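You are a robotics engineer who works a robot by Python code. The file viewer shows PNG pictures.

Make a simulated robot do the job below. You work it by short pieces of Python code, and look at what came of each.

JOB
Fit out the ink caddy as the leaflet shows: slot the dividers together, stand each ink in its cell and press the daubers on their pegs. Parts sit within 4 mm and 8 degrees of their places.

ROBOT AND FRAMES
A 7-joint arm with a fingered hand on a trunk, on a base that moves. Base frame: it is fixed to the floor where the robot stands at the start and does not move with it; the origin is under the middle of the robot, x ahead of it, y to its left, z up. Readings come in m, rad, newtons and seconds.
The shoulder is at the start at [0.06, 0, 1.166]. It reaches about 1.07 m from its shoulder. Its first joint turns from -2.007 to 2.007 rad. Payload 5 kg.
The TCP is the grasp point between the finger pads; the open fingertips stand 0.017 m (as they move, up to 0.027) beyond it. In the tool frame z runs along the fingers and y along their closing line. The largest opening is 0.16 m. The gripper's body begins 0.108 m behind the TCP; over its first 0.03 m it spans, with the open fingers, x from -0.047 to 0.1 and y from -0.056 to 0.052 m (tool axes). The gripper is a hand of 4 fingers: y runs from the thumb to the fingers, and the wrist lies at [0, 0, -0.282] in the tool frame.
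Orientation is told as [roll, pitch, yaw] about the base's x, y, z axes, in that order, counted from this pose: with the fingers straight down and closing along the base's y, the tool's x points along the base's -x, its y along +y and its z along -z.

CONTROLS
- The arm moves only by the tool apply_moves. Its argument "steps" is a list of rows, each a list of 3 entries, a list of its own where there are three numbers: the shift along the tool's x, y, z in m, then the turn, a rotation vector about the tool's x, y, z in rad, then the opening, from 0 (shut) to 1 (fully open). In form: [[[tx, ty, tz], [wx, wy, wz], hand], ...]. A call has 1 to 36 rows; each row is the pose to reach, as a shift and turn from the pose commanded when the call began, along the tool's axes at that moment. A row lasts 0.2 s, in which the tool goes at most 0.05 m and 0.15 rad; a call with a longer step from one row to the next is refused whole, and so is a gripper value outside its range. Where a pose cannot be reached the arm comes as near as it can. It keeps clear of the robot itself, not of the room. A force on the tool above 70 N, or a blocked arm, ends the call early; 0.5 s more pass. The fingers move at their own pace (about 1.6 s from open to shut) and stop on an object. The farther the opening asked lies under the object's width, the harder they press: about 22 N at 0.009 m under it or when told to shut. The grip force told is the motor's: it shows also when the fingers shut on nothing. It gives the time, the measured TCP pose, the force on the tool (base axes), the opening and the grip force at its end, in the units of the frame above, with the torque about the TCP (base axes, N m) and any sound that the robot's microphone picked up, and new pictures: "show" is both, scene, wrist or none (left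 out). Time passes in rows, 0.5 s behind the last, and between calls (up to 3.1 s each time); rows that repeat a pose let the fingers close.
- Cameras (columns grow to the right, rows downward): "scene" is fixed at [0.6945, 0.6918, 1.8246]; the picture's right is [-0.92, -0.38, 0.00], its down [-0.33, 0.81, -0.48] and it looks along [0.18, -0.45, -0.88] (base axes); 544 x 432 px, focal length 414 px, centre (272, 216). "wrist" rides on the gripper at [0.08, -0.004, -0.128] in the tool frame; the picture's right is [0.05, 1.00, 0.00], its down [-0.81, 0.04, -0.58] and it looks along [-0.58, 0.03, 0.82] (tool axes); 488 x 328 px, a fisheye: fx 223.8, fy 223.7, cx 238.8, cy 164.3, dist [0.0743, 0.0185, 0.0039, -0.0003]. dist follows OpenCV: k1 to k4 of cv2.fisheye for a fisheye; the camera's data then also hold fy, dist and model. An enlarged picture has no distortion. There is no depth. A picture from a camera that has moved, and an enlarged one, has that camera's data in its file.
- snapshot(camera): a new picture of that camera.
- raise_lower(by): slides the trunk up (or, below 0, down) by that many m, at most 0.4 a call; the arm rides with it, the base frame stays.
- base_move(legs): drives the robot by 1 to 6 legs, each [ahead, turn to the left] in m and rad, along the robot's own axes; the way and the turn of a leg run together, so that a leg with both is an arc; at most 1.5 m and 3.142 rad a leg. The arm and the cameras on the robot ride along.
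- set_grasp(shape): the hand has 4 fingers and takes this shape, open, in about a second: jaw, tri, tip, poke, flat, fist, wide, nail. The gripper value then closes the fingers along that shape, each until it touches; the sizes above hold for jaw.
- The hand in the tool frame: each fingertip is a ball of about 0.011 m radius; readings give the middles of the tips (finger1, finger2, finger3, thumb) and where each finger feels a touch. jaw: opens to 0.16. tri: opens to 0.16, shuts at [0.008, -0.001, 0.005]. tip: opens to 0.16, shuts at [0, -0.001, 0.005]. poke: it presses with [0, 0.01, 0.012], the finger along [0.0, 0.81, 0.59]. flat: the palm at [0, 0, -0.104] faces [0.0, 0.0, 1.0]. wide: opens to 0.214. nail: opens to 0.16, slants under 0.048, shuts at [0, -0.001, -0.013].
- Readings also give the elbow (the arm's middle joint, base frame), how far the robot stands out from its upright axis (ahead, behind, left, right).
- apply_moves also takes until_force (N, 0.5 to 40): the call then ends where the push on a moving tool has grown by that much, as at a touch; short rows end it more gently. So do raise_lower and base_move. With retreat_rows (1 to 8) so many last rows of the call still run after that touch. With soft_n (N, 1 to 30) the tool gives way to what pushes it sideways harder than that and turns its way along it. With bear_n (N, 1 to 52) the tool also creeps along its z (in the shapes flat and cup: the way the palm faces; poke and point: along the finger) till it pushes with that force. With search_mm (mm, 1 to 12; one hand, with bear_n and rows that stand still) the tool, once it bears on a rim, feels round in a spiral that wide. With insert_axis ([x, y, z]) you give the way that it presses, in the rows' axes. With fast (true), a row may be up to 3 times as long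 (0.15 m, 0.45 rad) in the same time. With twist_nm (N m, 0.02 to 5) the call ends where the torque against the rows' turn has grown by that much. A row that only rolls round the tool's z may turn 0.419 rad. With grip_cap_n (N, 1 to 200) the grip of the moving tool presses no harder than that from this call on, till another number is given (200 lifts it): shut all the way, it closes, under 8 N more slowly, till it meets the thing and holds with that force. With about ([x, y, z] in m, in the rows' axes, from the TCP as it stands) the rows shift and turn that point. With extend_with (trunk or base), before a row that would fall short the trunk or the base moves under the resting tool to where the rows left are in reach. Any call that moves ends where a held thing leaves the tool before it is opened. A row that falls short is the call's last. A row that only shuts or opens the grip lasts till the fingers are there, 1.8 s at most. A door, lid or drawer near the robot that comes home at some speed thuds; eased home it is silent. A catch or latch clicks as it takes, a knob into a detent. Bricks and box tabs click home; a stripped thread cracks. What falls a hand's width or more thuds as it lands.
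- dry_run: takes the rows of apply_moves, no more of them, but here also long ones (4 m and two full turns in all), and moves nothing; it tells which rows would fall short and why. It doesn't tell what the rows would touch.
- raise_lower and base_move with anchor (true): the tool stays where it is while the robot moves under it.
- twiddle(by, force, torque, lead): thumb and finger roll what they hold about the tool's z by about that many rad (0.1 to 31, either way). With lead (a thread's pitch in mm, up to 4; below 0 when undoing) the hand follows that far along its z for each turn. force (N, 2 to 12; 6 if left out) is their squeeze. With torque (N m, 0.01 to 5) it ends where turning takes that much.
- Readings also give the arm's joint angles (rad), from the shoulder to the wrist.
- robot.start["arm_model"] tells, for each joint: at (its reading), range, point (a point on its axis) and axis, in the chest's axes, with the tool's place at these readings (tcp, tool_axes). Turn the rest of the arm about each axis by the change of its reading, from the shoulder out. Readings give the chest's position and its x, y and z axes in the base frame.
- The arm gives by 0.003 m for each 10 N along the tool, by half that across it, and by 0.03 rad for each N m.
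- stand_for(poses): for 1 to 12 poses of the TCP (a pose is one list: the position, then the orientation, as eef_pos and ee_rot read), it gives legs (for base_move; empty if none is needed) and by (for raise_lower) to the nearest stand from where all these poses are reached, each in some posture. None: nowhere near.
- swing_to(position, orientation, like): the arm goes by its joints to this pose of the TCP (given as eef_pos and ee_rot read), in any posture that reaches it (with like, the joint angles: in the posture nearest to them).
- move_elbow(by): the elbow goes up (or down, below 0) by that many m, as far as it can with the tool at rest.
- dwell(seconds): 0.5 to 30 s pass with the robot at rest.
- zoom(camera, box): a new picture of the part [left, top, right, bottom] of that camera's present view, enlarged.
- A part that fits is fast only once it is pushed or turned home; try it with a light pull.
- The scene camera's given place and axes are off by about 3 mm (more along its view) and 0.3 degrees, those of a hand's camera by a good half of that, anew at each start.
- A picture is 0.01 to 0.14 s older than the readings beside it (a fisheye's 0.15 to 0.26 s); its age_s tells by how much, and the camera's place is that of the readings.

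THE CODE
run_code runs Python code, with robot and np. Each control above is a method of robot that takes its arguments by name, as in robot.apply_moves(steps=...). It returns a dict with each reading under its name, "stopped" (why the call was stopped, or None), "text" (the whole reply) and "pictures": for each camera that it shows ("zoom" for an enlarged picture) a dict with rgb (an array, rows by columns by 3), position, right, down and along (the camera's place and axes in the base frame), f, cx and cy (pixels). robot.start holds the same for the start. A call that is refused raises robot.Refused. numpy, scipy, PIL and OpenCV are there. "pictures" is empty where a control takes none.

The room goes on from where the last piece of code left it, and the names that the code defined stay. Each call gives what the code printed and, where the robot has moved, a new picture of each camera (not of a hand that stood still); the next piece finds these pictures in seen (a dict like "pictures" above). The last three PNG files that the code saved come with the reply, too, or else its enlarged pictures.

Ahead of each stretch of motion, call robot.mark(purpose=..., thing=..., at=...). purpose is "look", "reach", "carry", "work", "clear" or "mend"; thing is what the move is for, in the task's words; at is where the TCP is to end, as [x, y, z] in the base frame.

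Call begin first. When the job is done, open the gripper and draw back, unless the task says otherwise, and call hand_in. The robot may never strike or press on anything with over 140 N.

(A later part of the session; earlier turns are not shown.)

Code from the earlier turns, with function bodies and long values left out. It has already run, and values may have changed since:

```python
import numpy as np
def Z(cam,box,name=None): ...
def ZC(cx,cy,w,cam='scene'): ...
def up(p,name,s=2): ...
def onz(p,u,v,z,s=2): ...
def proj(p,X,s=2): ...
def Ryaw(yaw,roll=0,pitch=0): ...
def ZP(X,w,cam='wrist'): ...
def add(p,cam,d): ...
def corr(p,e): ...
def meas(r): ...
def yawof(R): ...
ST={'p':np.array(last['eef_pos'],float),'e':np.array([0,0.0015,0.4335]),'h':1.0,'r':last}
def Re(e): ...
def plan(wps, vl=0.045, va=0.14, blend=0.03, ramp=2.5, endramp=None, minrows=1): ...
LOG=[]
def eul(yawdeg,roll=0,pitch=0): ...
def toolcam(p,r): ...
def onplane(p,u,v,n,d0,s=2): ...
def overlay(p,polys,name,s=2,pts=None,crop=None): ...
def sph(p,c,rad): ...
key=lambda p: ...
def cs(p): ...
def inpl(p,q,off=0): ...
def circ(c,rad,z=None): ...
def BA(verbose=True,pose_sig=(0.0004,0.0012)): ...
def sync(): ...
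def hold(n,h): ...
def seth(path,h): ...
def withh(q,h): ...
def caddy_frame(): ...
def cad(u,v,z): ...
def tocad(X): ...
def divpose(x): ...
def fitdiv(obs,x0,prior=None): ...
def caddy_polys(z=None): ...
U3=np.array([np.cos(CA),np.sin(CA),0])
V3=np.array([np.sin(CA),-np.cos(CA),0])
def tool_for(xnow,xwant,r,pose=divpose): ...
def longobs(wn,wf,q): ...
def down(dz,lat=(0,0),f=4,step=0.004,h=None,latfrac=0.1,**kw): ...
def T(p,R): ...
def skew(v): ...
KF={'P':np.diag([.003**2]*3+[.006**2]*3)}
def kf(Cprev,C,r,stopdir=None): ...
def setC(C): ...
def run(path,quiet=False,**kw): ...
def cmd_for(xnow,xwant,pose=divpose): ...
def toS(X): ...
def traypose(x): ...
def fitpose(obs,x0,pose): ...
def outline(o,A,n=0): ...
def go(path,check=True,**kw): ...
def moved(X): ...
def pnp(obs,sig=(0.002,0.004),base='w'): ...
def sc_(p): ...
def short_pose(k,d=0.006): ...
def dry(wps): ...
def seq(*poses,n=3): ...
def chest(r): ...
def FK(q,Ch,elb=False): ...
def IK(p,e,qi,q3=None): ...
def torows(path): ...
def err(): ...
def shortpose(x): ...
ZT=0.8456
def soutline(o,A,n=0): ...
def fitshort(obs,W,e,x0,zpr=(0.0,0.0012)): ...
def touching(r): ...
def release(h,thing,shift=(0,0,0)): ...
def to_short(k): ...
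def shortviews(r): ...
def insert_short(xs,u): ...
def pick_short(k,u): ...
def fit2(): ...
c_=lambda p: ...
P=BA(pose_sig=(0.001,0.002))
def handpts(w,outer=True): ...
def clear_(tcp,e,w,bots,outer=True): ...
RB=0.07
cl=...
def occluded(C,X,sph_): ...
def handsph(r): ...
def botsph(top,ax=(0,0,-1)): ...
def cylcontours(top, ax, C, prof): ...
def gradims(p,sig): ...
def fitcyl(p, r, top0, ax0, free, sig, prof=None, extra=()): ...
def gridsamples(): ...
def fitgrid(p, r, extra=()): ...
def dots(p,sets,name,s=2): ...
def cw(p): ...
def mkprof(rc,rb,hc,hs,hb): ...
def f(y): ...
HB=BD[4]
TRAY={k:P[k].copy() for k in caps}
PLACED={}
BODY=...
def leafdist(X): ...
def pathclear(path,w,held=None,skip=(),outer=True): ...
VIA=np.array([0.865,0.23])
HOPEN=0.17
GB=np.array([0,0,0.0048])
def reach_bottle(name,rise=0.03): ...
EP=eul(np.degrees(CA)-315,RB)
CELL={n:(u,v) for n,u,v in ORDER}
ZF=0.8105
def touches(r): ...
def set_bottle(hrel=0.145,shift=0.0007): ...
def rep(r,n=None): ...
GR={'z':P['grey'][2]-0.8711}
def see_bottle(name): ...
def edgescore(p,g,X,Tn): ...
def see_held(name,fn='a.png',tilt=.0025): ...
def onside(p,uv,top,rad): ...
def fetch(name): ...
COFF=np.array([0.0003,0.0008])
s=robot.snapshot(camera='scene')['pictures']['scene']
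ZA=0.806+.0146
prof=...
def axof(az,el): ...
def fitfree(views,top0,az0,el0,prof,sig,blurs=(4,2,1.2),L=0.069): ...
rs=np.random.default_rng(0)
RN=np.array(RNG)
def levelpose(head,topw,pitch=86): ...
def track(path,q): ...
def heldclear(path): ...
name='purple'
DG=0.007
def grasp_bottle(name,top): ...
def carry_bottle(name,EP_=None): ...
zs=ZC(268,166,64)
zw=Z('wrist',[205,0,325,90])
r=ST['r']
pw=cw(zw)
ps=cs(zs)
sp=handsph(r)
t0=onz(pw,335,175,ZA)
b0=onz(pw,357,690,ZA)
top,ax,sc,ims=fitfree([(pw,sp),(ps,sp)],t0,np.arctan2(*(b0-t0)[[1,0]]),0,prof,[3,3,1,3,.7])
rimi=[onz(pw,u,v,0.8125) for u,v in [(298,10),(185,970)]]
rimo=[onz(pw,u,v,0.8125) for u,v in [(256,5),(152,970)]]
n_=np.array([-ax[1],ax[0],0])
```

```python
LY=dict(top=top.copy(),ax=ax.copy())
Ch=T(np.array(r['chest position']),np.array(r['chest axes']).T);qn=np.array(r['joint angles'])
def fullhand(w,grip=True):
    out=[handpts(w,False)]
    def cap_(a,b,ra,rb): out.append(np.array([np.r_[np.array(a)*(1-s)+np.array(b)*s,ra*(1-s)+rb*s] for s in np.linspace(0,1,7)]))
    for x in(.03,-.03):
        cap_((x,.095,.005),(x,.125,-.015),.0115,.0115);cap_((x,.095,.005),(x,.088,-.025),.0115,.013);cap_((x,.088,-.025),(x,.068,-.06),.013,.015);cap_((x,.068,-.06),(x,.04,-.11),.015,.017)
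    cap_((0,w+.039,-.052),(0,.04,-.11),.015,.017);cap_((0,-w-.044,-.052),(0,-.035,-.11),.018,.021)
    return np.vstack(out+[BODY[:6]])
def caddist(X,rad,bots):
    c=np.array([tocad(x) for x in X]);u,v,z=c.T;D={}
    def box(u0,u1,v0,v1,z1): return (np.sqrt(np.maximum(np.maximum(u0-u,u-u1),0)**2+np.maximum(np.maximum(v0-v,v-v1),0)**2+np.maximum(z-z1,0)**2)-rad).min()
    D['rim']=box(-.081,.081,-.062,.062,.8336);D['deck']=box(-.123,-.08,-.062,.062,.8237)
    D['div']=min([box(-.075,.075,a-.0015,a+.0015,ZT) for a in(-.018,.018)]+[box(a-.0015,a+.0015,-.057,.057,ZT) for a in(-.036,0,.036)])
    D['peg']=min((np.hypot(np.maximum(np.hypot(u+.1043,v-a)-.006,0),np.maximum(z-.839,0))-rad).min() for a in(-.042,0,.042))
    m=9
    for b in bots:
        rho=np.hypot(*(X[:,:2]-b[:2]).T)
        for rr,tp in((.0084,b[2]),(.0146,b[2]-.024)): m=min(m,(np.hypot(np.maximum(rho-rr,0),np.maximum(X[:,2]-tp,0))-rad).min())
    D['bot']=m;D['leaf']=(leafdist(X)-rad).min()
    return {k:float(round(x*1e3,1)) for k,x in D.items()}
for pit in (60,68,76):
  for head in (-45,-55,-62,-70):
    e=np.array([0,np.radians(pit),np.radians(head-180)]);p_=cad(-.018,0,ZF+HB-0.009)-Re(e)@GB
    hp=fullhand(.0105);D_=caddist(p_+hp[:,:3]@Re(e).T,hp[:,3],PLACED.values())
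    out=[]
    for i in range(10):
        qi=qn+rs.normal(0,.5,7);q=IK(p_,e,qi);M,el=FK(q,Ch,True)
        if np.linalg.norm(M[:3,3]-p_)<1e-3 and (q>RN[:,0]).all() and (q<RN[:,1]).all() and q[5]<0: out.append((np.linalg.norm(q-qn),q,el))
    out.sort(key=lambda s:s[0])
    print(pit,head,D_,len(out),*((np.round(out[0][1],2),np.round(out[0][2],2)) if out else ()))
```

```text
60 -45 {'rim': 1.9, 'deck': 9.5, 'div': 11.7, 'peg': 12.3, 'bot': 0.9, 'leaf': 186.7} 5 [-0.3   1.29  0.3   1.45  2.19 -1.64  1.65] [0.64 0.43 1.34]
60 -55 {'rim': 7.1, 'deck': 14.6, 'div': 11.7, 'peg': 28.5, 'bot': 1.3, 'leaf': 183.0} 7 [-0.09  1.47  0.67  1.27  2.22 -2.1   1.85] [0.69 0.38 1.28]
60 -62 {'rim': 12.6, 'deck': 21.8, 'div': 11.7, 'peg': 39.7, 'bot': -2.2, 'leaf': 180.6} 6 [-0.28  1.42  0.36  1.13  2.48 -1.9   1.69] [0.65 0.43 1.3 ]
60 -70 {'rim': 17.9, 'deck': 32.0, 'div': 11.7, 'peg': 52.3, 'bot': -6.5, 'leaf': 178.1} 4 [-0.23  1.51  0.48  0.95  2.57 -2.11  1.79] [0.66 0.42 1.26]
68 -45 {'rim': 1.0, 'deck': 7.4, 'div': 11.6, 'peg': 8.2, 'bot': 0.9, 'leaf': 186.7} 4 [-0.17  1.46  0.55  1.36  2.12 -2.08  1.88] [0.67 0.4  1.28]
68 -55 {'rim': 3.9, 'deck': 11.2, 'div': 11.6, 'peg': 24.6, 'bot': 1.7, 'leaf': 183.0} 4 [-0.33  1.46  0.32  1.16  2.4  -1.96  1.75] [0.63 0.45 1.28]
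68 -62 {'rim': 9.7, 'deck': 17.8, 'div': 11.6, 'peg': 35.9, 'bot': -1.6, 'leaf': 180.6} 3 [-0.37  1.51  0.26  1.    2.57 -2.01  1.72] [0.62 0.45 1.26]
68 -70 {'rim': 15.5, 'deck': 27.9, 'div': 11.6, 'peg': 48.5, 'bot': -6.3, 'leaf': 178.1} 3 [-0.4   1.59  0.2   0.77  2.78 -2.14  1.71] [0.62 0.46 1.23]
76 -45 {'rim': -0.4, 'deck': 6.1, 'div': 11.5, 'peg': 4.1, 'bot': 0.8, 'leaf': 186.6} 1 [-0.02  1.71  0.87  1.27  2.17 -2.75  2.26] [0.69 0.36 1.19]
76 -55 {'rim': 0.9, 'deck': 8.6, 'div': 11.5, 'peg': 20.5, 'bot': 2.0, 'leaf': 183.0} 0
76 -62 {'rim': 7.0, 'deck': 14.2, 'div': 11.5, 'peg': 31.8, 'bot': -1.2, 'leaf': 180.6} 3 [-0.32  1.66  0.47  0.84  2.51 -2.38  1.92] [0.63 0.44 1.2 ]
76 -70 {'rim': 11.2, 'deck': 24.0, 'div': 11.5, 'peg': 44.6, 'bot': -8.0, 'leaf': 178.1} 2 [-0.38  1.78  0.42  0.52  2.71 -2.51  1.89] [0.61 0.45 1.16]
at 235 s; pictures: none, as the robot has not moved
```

```python
print('tray corners',[np.round(onz(cs(s),u,v,.8125),3) for u,v in [(594,446),(463,299),(776,321)]])
az=np.degrees(np.arctan2(-ax[1],-ax[0]));e=eul(az-90,0.045);mid=top+ax*(HB/2-.0005);mid[2]=0.8225;mid+=n_*0.001
hov=mid+[0,0,0.062]-Re(e)@[0,-.001,.008]
path=seth(plan([(np.r_[hov[:2],0.95],e,0.5),(hov,e,0.5)],vl=0.03,va=0.14,blend=0.04,ramp=2.5,endramp=4),0.5)
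print(len(path),pathclear(path,.041),pathclear([np.r_[hov-[0,0,.062],e,.5]],.041))
robot.mark(purpose='mend',thing='purple ink',at=(hov-[0,0,.062]).tolist())
assert pathclear(path,.041)[0]>12
r=go(path);print(r['joint angles'],r['fingertips'])
zw=Z('wrist',[150,30,330,210]);up(zw,'a.png');zs=ZC(262,168,80);up(zs,'z.png')
```

```text
tray corners [array([0.834, 0.169, 0.812]), array([1.11 , 0.007, 0.812]), array([ 0.656, -0.135,  0.812])]
17 [33.7 25.5] [18.7 -6.2]
t=238.9 n=17 pos=[0.9858, 0.0595, 0.8931] err=[ 2.1 -0.1  0.6] F=[0.6, 0.2, 1.1] w=0.0796 ff=0.0 
[1.337, 1.546, 1.311, 1.489, 2.033, -1.529, -1.81] [[0.0292, 0.1252, -0.0154], [-0.0005, 0.0495, 0.006], [-0.0299, 0.1256, -0.0149], [-0.0002, -0.0524, 0.0041]]
at 239 s; pictures: scene, wrist, a.png, z.png
```

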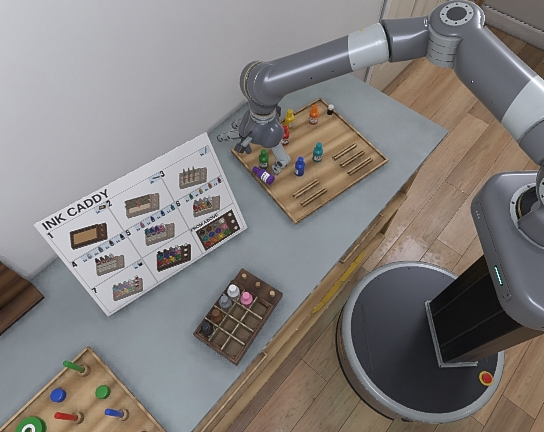

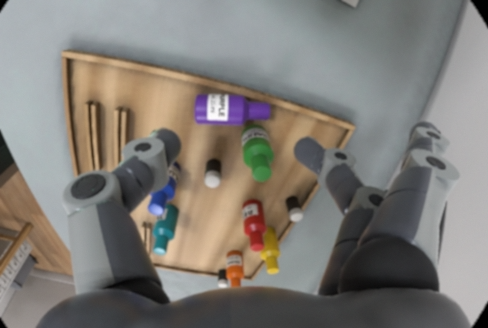

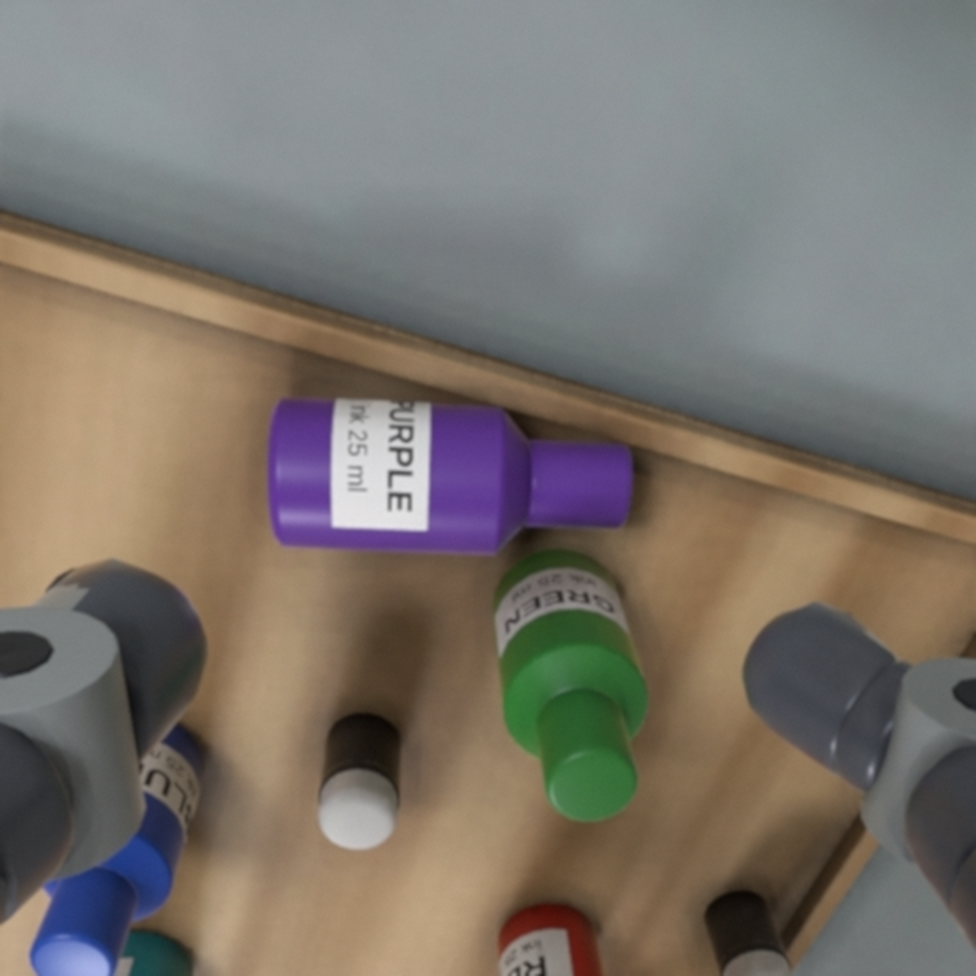

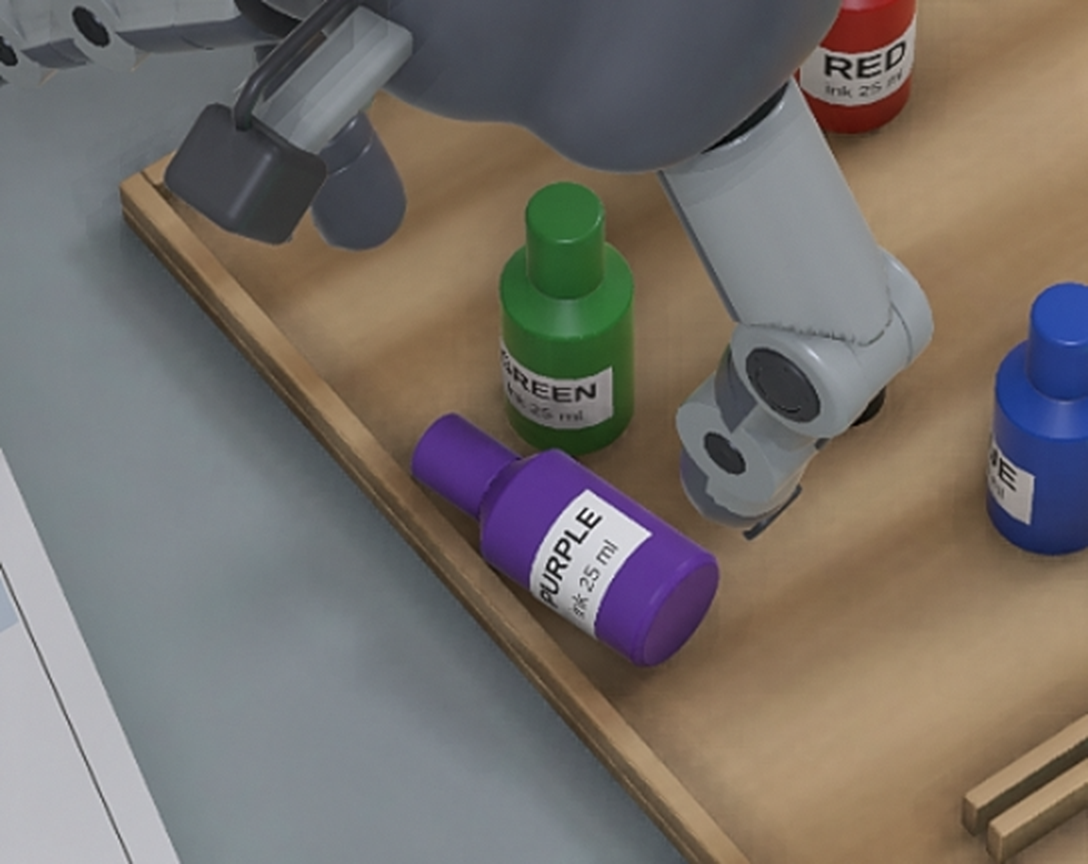

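```python
r=ST['r'];pw=cw(zw);sp=handsph(r)
top,ax,sc,ims=fitfree([(pw,sp)],LY['top'],np.arctan2(LY['ax'][1],LY['ax'][0]),0,prof,[3,3,.3,2,.3])
ends=[onz(pw,633,487,ZA),onz(pw,268,470,ZA+.006)]
print(top,ax,sc,ends)
dots(pw,[(ims[0],(0,255,0))],'a.png')
e=eul(np.degrees(np.arctan2(-ax[1],-ax[0]))-90,0.045);mid=top+ax*(HB/2-.0008)+n_*0.0012;mid[2]=0.8228
tgt=mid-Re(e)@[0,-.0008,.005]-err()*0.6
hp=fullhand(.041);X=tgt+hp[:,:3]@Re(e).T
print(caddist(X,hp[:,3],TRAY.values()),err())
path=seth(plan([(tgt,e,.5)],vl=0.01,ramp=1),.5)
r=go(path,until_force=3);t,R=meas(r);print(touches(r),np.round(R.T@(mid-t)*1e3,1))
zw=Z('wrist',[150,80,330,220]);up(zw,'b.png')
```

```text
[1.0145 0.0491 0.8203] [-0.9554  0.2954  0.0001] 2.484942450095989 [array([1.0166, 0.0484, 0.8206]), array([0.9482, 0.073 , 0.8266])]
{'rim': 263.5, 'deck': 236.1, 'div': 282.9, 'peg': 246.6, 'bot': 13.9, 'leaf': 29.3} [ 0.001  -0.0001  0.0003]
t=241.9 n=7 pos=[0.9796, 0.0581, 0.8263] err=[-2.4  0.3 -1.4] F=[0.3, 0.5, 0.3] w=0.0795 ff=0.1 
[] [0.5 2.2 3.6]
at 242 s; pictures: scene, wrist, a.png, b.png
```

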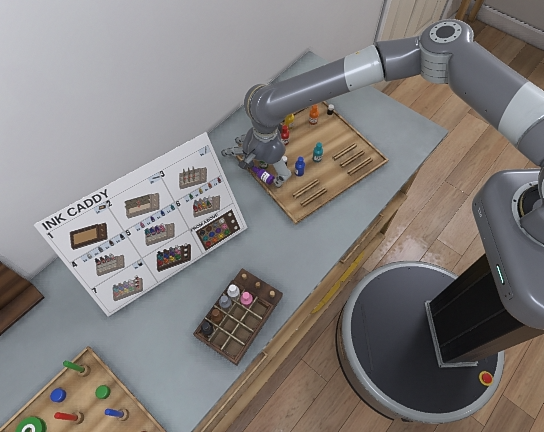

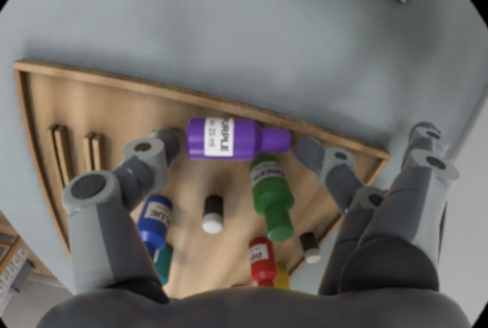

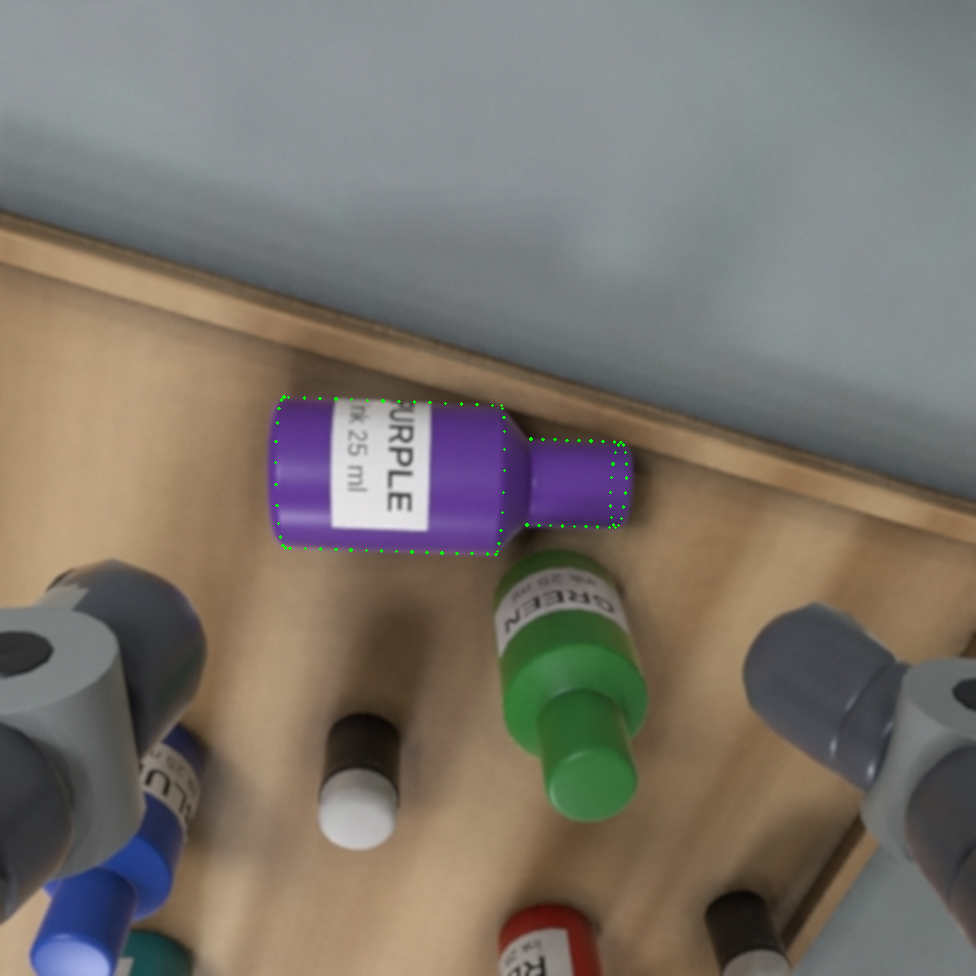

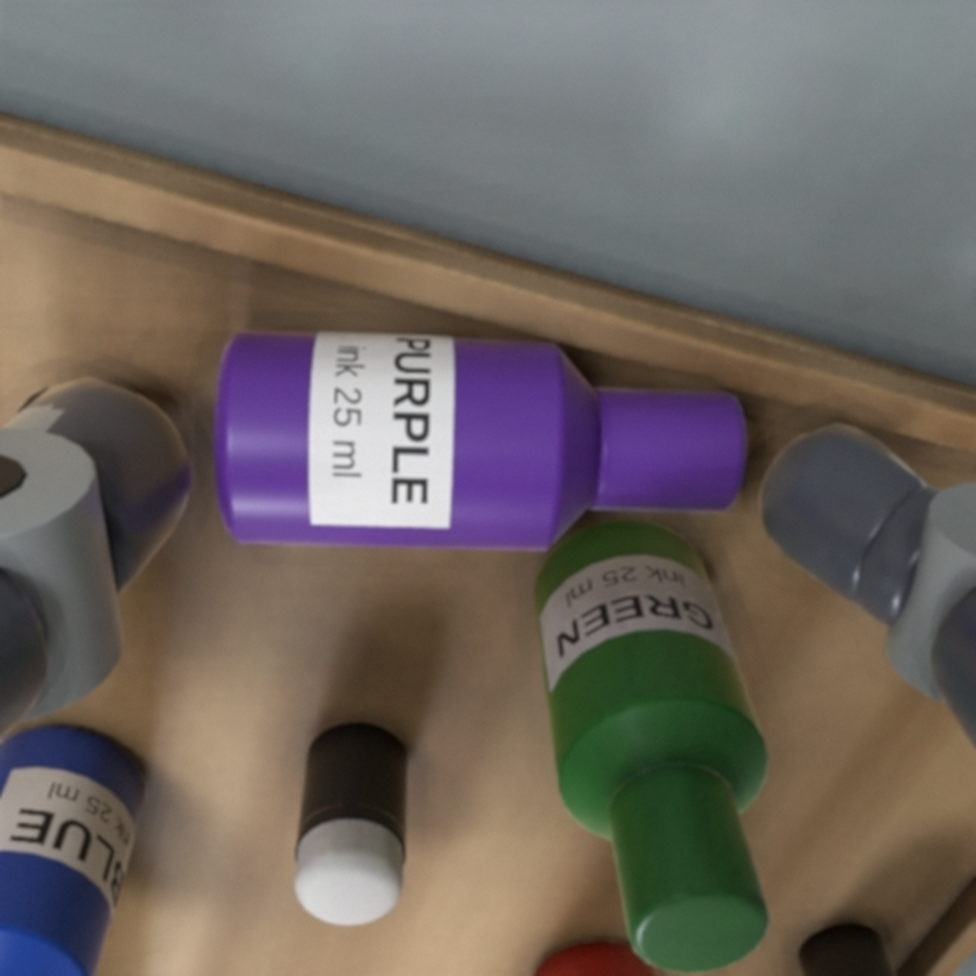

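```python
r=ST['r'];pw=cw(zw);sp=handsph(r);t,R=meas(r)
top,ax,sc,ims=fitfree([(pw,sp)],top,np.arctan2(ax[1],ax[0]),0,prof,[3,3,.3,2,.3])
print(np.round(R.T@(top-t)*1e3,1),np.round(R.T@(top+ax*HB-t)*1e3,1),sc)
f=np.array(r['fingertips']);print(f)
ring=lambda c,rad:[c+rad*(np.cos(a)*pw['right']+np.sin(a)*pw['down']) for a in np.linspace(0,6.28,40)]
dots(pw,[(ims[0],(0,255,0)),(ring(t+R@f[1],.0105)+ring(t+R@f[3],.0125)+[t+R@f[1],t+R@f[3]],(255,0,0))],'a.png')
```

```text
[ 4.6 35.2  7.5] [  4.7 -33.7   4.8] 2.4143429174403486
[[ 0.0292  0.1252 -0.0154]
 [-0.0005  0.0495  0.006 ]
 [-0.0299  0.1256 -0.0149]
 [-0.0002 -0.0524  0.0041]]
at 242 s; pictures: a.png
```

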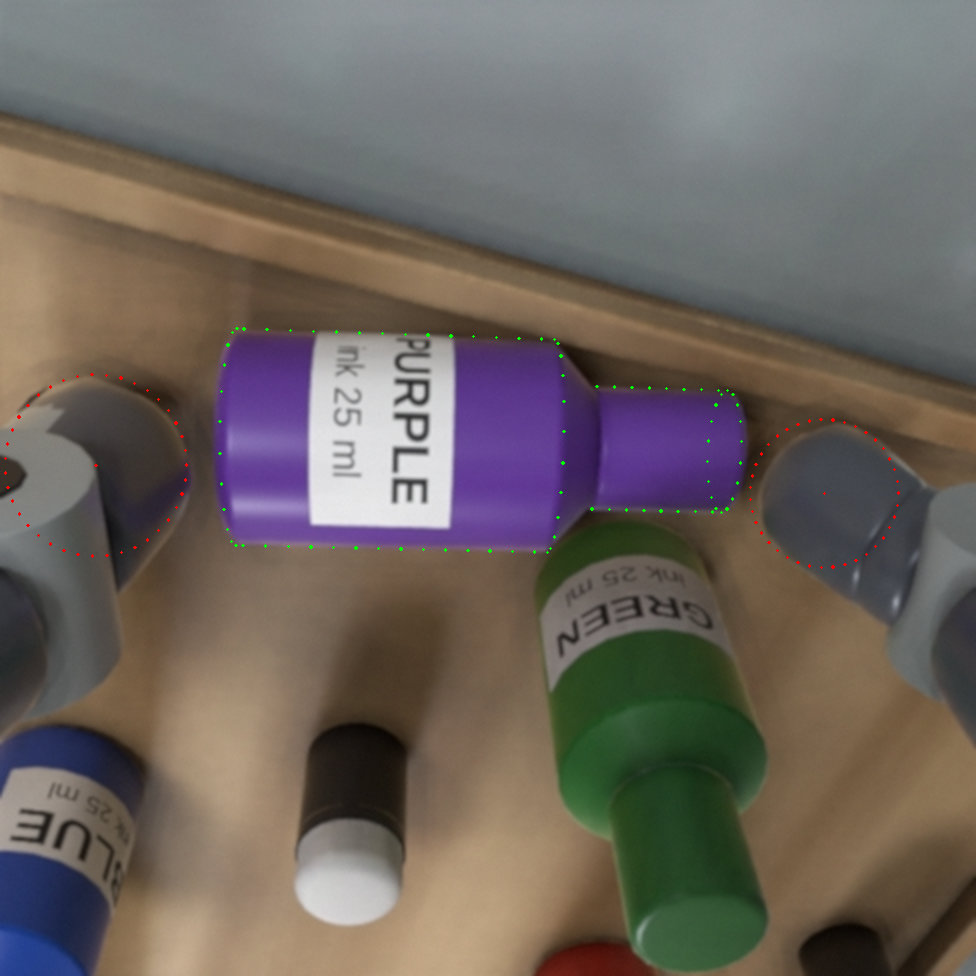

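```python
R=Re(ST['e']);p1=ST['p']+R[:,0]*0.0036+R[:,1]*0.0012+[0,0,0.0006]
r=run([np.r_[p1,ST['e'],.5],np.r_[p1,ST['e'],.5]]);print(touches(r))
r=run(hold(2,0),grip_cap_n=9);print(r['fingertips'])
zw=Z('wrist',[150,80,330,220]);up(zw,'b.png')
```

```text
t=242.5 n=2 pos=[0.9825, 0.0587, 0.827] err=[-0.7 -2.4 -0.8] F=[-2.7, -2.2, -0.2] w=0.0785 ff=0.0 
   | touch: [-, [0.006, 0.0524, 0.0161], -, -]
[array([0.006 , 0.0524, 0.0161])]
t=244.2 n=2 pos=[0.9831, 0.0595, 0.8285] err=[ 0.1 -1.   0.9] F=[0.2, -0.8, -0.3] w=0.0646 ff=8.7 
   | touch: [-, [0.0003, 0.0355, 0.0062], -, [-0.0002, -0.0349, 0.0054]]
[[0.0296, 0.1064, -0.0011], [0.0004, 0.0426, 0.0054], [-0.0304, 0.1071, -0.0001], [0.0002, -0.0461, 0.0042]]
at 244 s; pictures: scene, wrist, b.png
```

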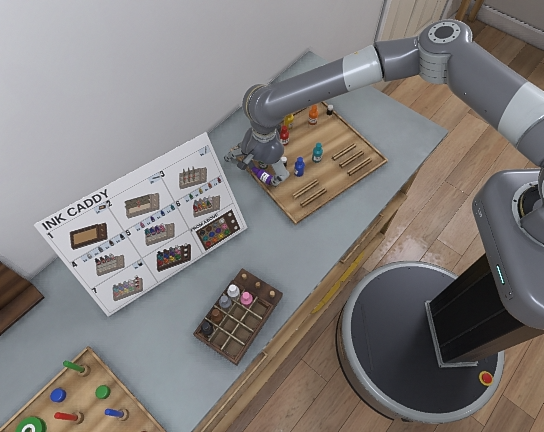

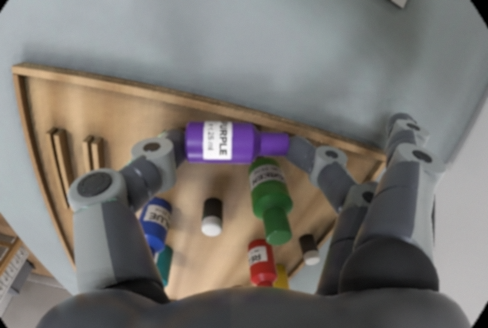

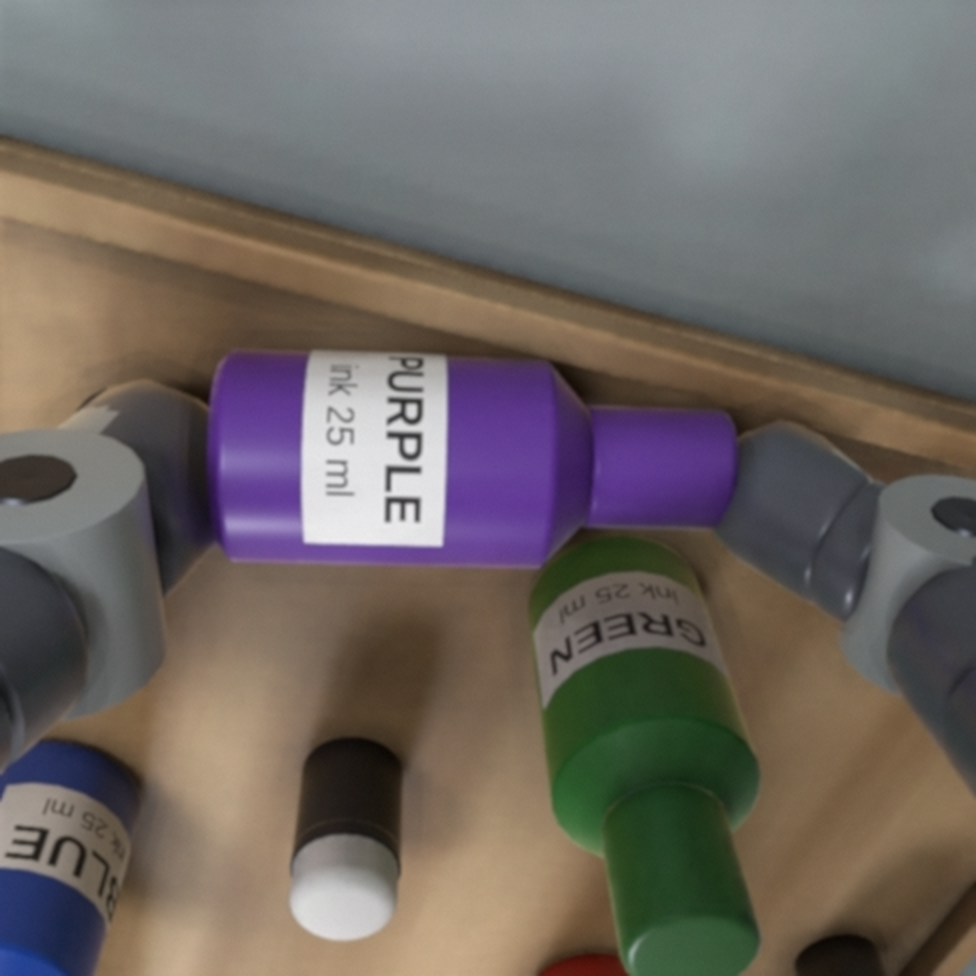

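```python
TRAY.pop('purple',None)
def pclear(path,w,extra=None,skip=()):
    hp=fullhand(w)
    if extra is not None: hp=np.vstack([hp,extra])
    pts=[np.r_[ST['p'],ST['e'],0]]+list(path);pts=[a+(b-a)*s for a,b in zip(pts[:-1],pts[1:]) for s in(.5,1)]
    bots=[v for k,v in list(TRAY.items())+list(PLACED.items()) if k not in skip]
    Ds=[caddist(q[:3]+hp[:,:3]@Re(q[3:6]).T,hp[:,3],bots) for q in pts]
    return {k:min(d[k] for d in Ds) for k in Ds[0]}
p0,e0=ST['p'].copy(),ST['e'].copy();e1=eul(-143,0.045);spot=np.array([0.83,0.272,ST['r']['eef_pos'][2]-0.006-err()[2]])
wps=[(p0+[-0.002,0.002,0.045],e0,0),(np.r_[0.875,0.135,0.872],e0+(e1-e0)*.3,0),(spot+[0,0,0.04],e1,0),(spot+[0,0,0.008],e1,0)]
path=plan(wps,vl=0.024,va=0.09,blend=[0.02,0.07,0.02],ramp=6,endramp=4)
ex=np.array([[0.001,y,0.007,.0146 if y<.005 else .0085] for y in np.linspace(-.025,.03,9)])
cl=pclear(path,.033,ex);print(len(path),cl);assert cl['leaf']>15 and cl['bot']>5
robot.mark(purpose='mend',thing='purple ink',at=spot.tolist())
r=go(path);print(r['fingertips'],r['joint angles'])
if r['width']>0.05:
    r=down(0.013,f=2.5,step=0.003)
zw=Z('wrist',[150,80,330,220]);up(zw,'b.png')
```

```text
19 {'rim': 76.1, 'deck': 44.1, 'div': 88.0, 'peg': 51.0, 'bot': -5.5, 'leaf': 26.5}
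Traceback (most recent call last):
  File "code122", line 13, in <module>
    cl=pclear(path,.033,ex);print(len(path),cl);assert cl['leaf']>15 and cl['bot']>5
                                                       ^^^^^^^^^^^^^^^^^^^^^^^^^^^^^
AssertionError
at 244 s; pictures: none, as the robot has not moved
```

```python
wps=[(p0+[-0.002,0.004,0.075],e0,0),(np.r_[0.875,0.15,0.90],e0+(e1-e0)*.3,0),(spot+[0,0,0.045],e1,0),(spot+[0,0,0.008],e1,0)]
path=plan(wps,vl=0.026,va=0.09,blend=[0.025,0.07,0.02],ramp=6,endramp=4)
cl=pclear(path,.033,ex);print(len(path),cl);assert cl['leaf']>15 and cl['bot']>5
robot.mark(purpose='mend',thing='purple ink',at=spot.tolist())
r=go(path);print(r['fingertips'],r['joint angles'])
if r['width']>0.05:
    r=down(0.013,f=2.5,step=0.003)
zw=Z('wrist',[150,80,330,220]);up(zw,'b.png')
```

```text
19 {'rim': 76.1, 'deck': 44.1, 'div': 88.0, 'peg': 51.0, 'bot': 10.4, 'leaf': 26.5}
t=248.4 n=19 pos=[0.831, 0.2721, 0.8287] err=[ 1.   0.1 -1.1] F=[-0.6, 0.7, -0.6] w=0.0645 ff=8.6 
   | touch: [-, [-0.0009, 0.0351, 0.0062], -, [0.0003, -0.035, 0.0048]]
[[0.0299, 0.0992, 0.0042], [0.0004, 0.0426, 0.0054], [-0.0295, 0.0992, 0.0025], [0.0001, -0.0458, 0.0045]] [1.091, 1.489, 1.084, 1.95, 1.787, -1.318, -0.529]
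t=249.8 n=5 pos=[0.8285, 0.2719, 0.8227] err=[-1.8 -0.2  0. ] F=[-0.6, -0.5, -0.4] w=0.063 ff=8.8 STOP stopped in row 5: the force on the tool 
   | touch: [-, [-0.0003, 0.0345, 0.0055], -, [-0.0004, -0.0362, 0.0043]]
at 250 s; pictures: scene, wrist, b.png
```

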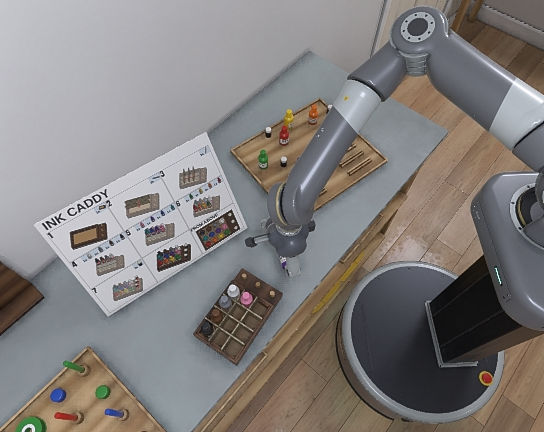

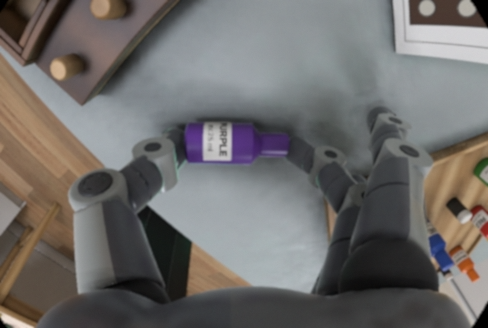

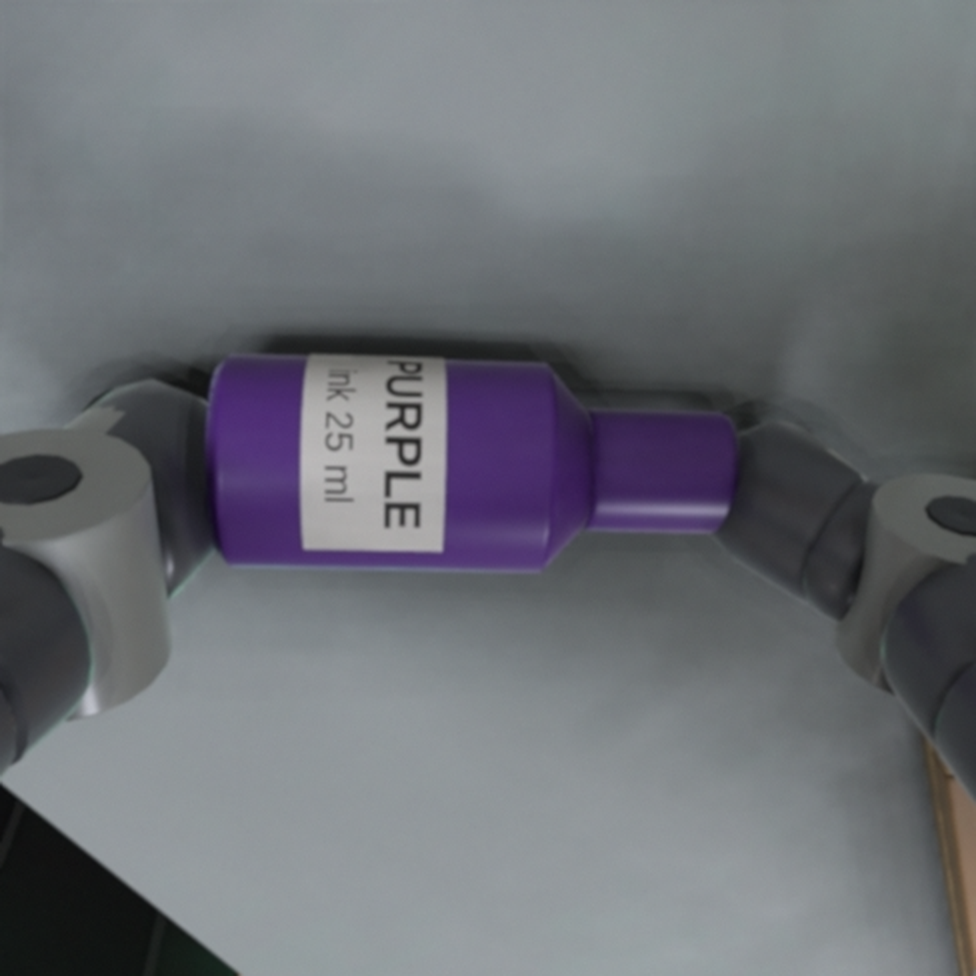

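```python
r=ST['r'];t,R=meas(r)
top,ax,sc,ims=fitfree([(cw(zw),handsph(r))],t+R@[0.002,.0345,.008],np.radians(127),0,prof,[3,3,.7,2,.5]);print(top,ax,sc)
q=np.r_[ST['p'],ST['e'],0.52];r=run([q,q,q]);print(touches(r),r['fingertips'])
zw=Z('wrist',[150,80,330,220]);r=ST['r']
top2,ax2,sc,ims=fitfree([(cw(zw),handsph(r))],top,np.arctan2(ax[1],ax[0]),0,prof,[3,3,.5,2,.3]);print(top2,ax2,sc)
dots(cw(zw),[(ims[0],(0,255,0))],'a.png')
if not touching(r) and np.linalg.norm(top2-top)<0.004:
    top,ax=top2,ax2;LY=dict(top=top,ax=ax)
    e=eul(np.degrees(np.arctan2(ax[1],ax[0]))-360,0.11,np.radians(-22));c=top+ax*0.008;c[2]=0.8156;tgt=c-Re(e)@GB
    p0,e0=ST['p'].copy(),ST['e'].copy()
    wps=[(p0+[0,0,0.045],e0,.52),(tgt+[0,0,0.05],e,0.2),(tgt+[0,0,0.028],e,0.2)]
    path=plan(wps,vl=0.02,va=0.14,blend=[0.008,0.008],ramp=2,endramp=3)
    print(len(path),pclear(path,.041));print(robot.dry_run(steps=torows(path))['text'][:100])
    r=go(path);print(r['joint angles'],r['fingertips'])
    zw=Z('wrist',[160,60,320,220]);up(zw,'b.png')
```

```text
[0.8513 0.2453 0.8164] [-0.6042  0.7968 -0.0006] 2.41645207177484
t=251.7 n=3 pos=[0.8285, 0.2719, 0.8228] err=[-1.4 -0.   0.1] F=[0.1, 0.6, 0.5] w=0.0831 ff=0.0 
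[] [[0.03, 0.1231, -0.0133], [0.0007, 0.0513, 0.0071], [-0.0303, 0.124, -0.0146], [0.0008, -0.0544, 0.0038]]
[0.8536 0.247  0.8163] [-0.6004  0.7997 -0.0006] 2.3219827750607056
17 {'rim': 70.4, 'deck': 37.8, 'div': 73.2, 'peg': 47.0, 'bot': 62.8, 'leaf': 42.9}
every row is in reach
fingertips at the last pose, as now bent (base frame): [[0.776, 0.15, 0.861], 
t=255.6 n=17 pos=[0.8505, 0.2519, 0.848] err=[ 0.2 -0.4 -0. ] F=[0.3, -0.1, 0.5] w=0.0336 ff=0.1 
[1.075, 1.4, 0.979, 1.602, 2.56, -1.251, 0.29] [[0.0304, 0.124, -0.0148], [-0.0002, 0.0275, 0.0064], [-0.0297, 0.1249, -0.0147], [0.0001, -0.0288, 0.0034]]
at 256 s; pictures: scene, wrist, a.png, b.png
```

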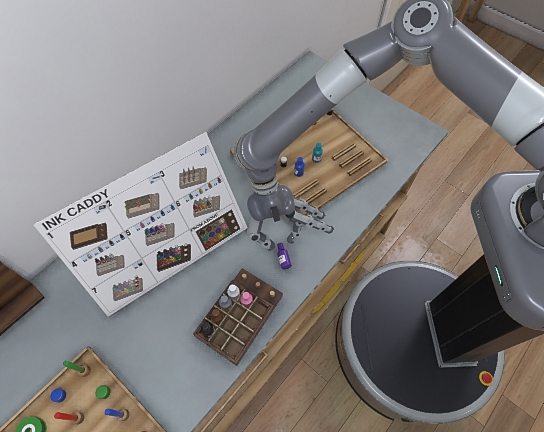

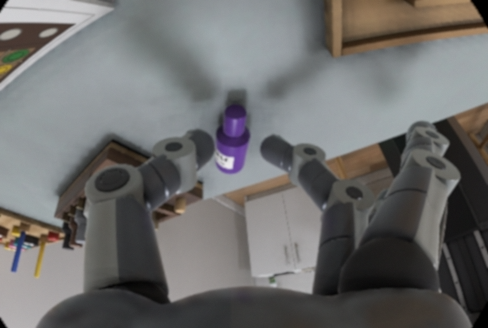

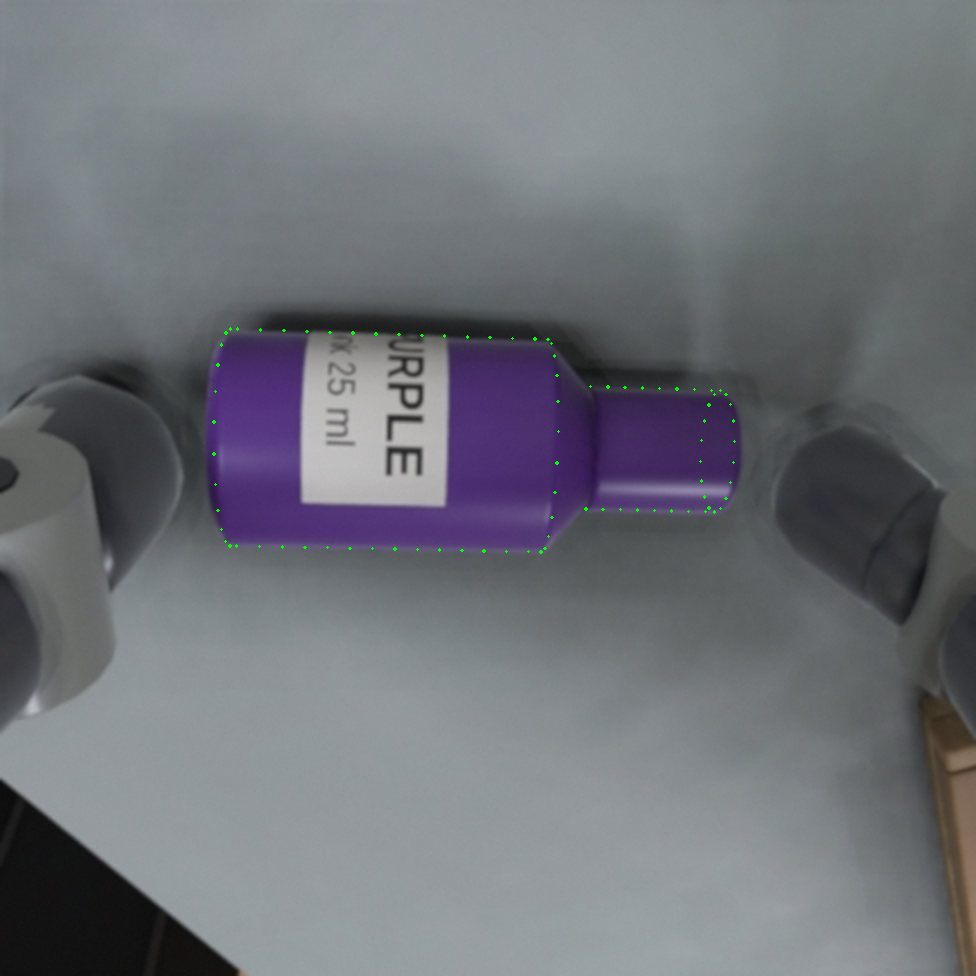

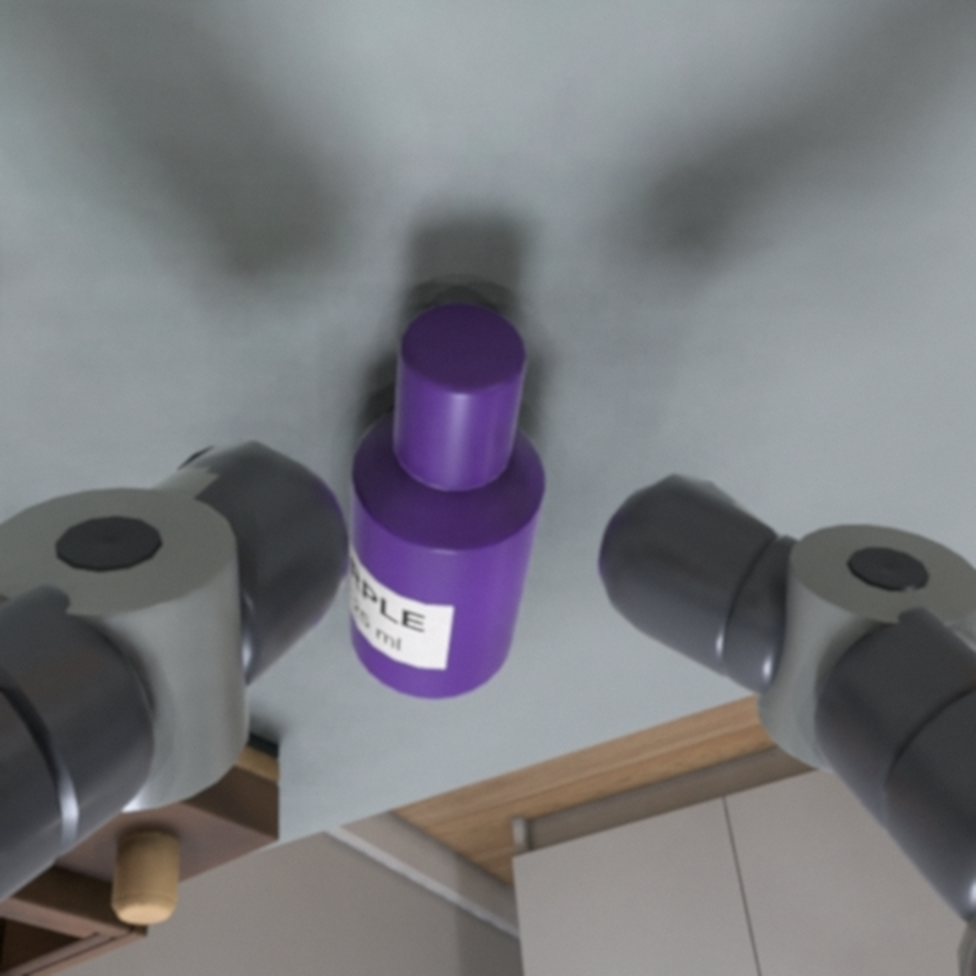

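```python
r=ST['r'];pw=cw(zw);zs=ZC(283,256,50);ps=sc_(zs)
t0=LY['top'].copy();t0[2]=0.8152
top,ax,sc,ims=fitfree([(pw,handsph(r))],t0,np.arctan2(LY['ax'][1],LY['ax'][0]),0,prof,[3,3,.6,2,.3]);print(top,ax,sc)
tops,axs,scs,imss=fitfree([(ps,handsph(r))],t0,np.arctan2(LY['ax'][1],LY['ax'][0]),0,prof,[3,3,.2,2,.2]);print(tops,axs,scs)
dots(pw,[(ims[0],(0,255,0))],'a.png');dots(ps,[(imss[0],(0,255,0))],'c.png')
assert sc>1.5 and np.linalg.norm(top-tops)<0.004
e=ST['e'].copy();c=top+ax*0.007;c[2]=max(0.8158,top[2]+0.0005);tgt=c-Re(e)@GB-err()*0.6
r=go(seth(plan([(tgt,e,.19)],vl=0.007,ramp=1),.19),until_force=3);t,R=meas(r);print(touches(r),np.round(R.T@(c-t)*1e3,1))
zw=Z('wrist',[180,95,300,215]);pw=cw(zw)
top,ax,sc,ims=fitfree([(pw,handsph(r))],top,np.arctan2(ax[1],ax[0]),0,prof,[3,3,1,2,.5]);print(top,ax,sc,'cap point in hand',np.round(R.T@(top+ax*0.007-t)*1e3,1))
dots(pw,[(ims[0],(0,255,0))],'b.png')
```

```text
[0.8565 0.2475 0.8151] [-0.5948  0.8039 -0.0002] 2.710713806629803
[0.8536 0.2483 0.8152] [-0.5967  0.8025 -0.    ] 2.3274687517088677
t=257.5 n=5 pos=[0.8517, 0.2517, 0.824] err=[-1.5 -0.5 -0.2] F=[-0.4, 0.9, 0.6] w=0.0304 ff=0.2 STOP stopped in row 5: the force on the tool 
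   | touch: [-, -, -, [0.0084, -0.0318, 0.0199]]
[array([ 0.0084, -0.0318,  0.0199])] [ 2.3 -2.2  7.7]
[0.8543 0.2481 0.8148] [-0.6027  0.798   0.0001] 2.604119996696157 cap point in hand [ 1.1 -0.9  9.5]
at 258 s; pictures: scene, wrist, a.png, c.png, b.png
```

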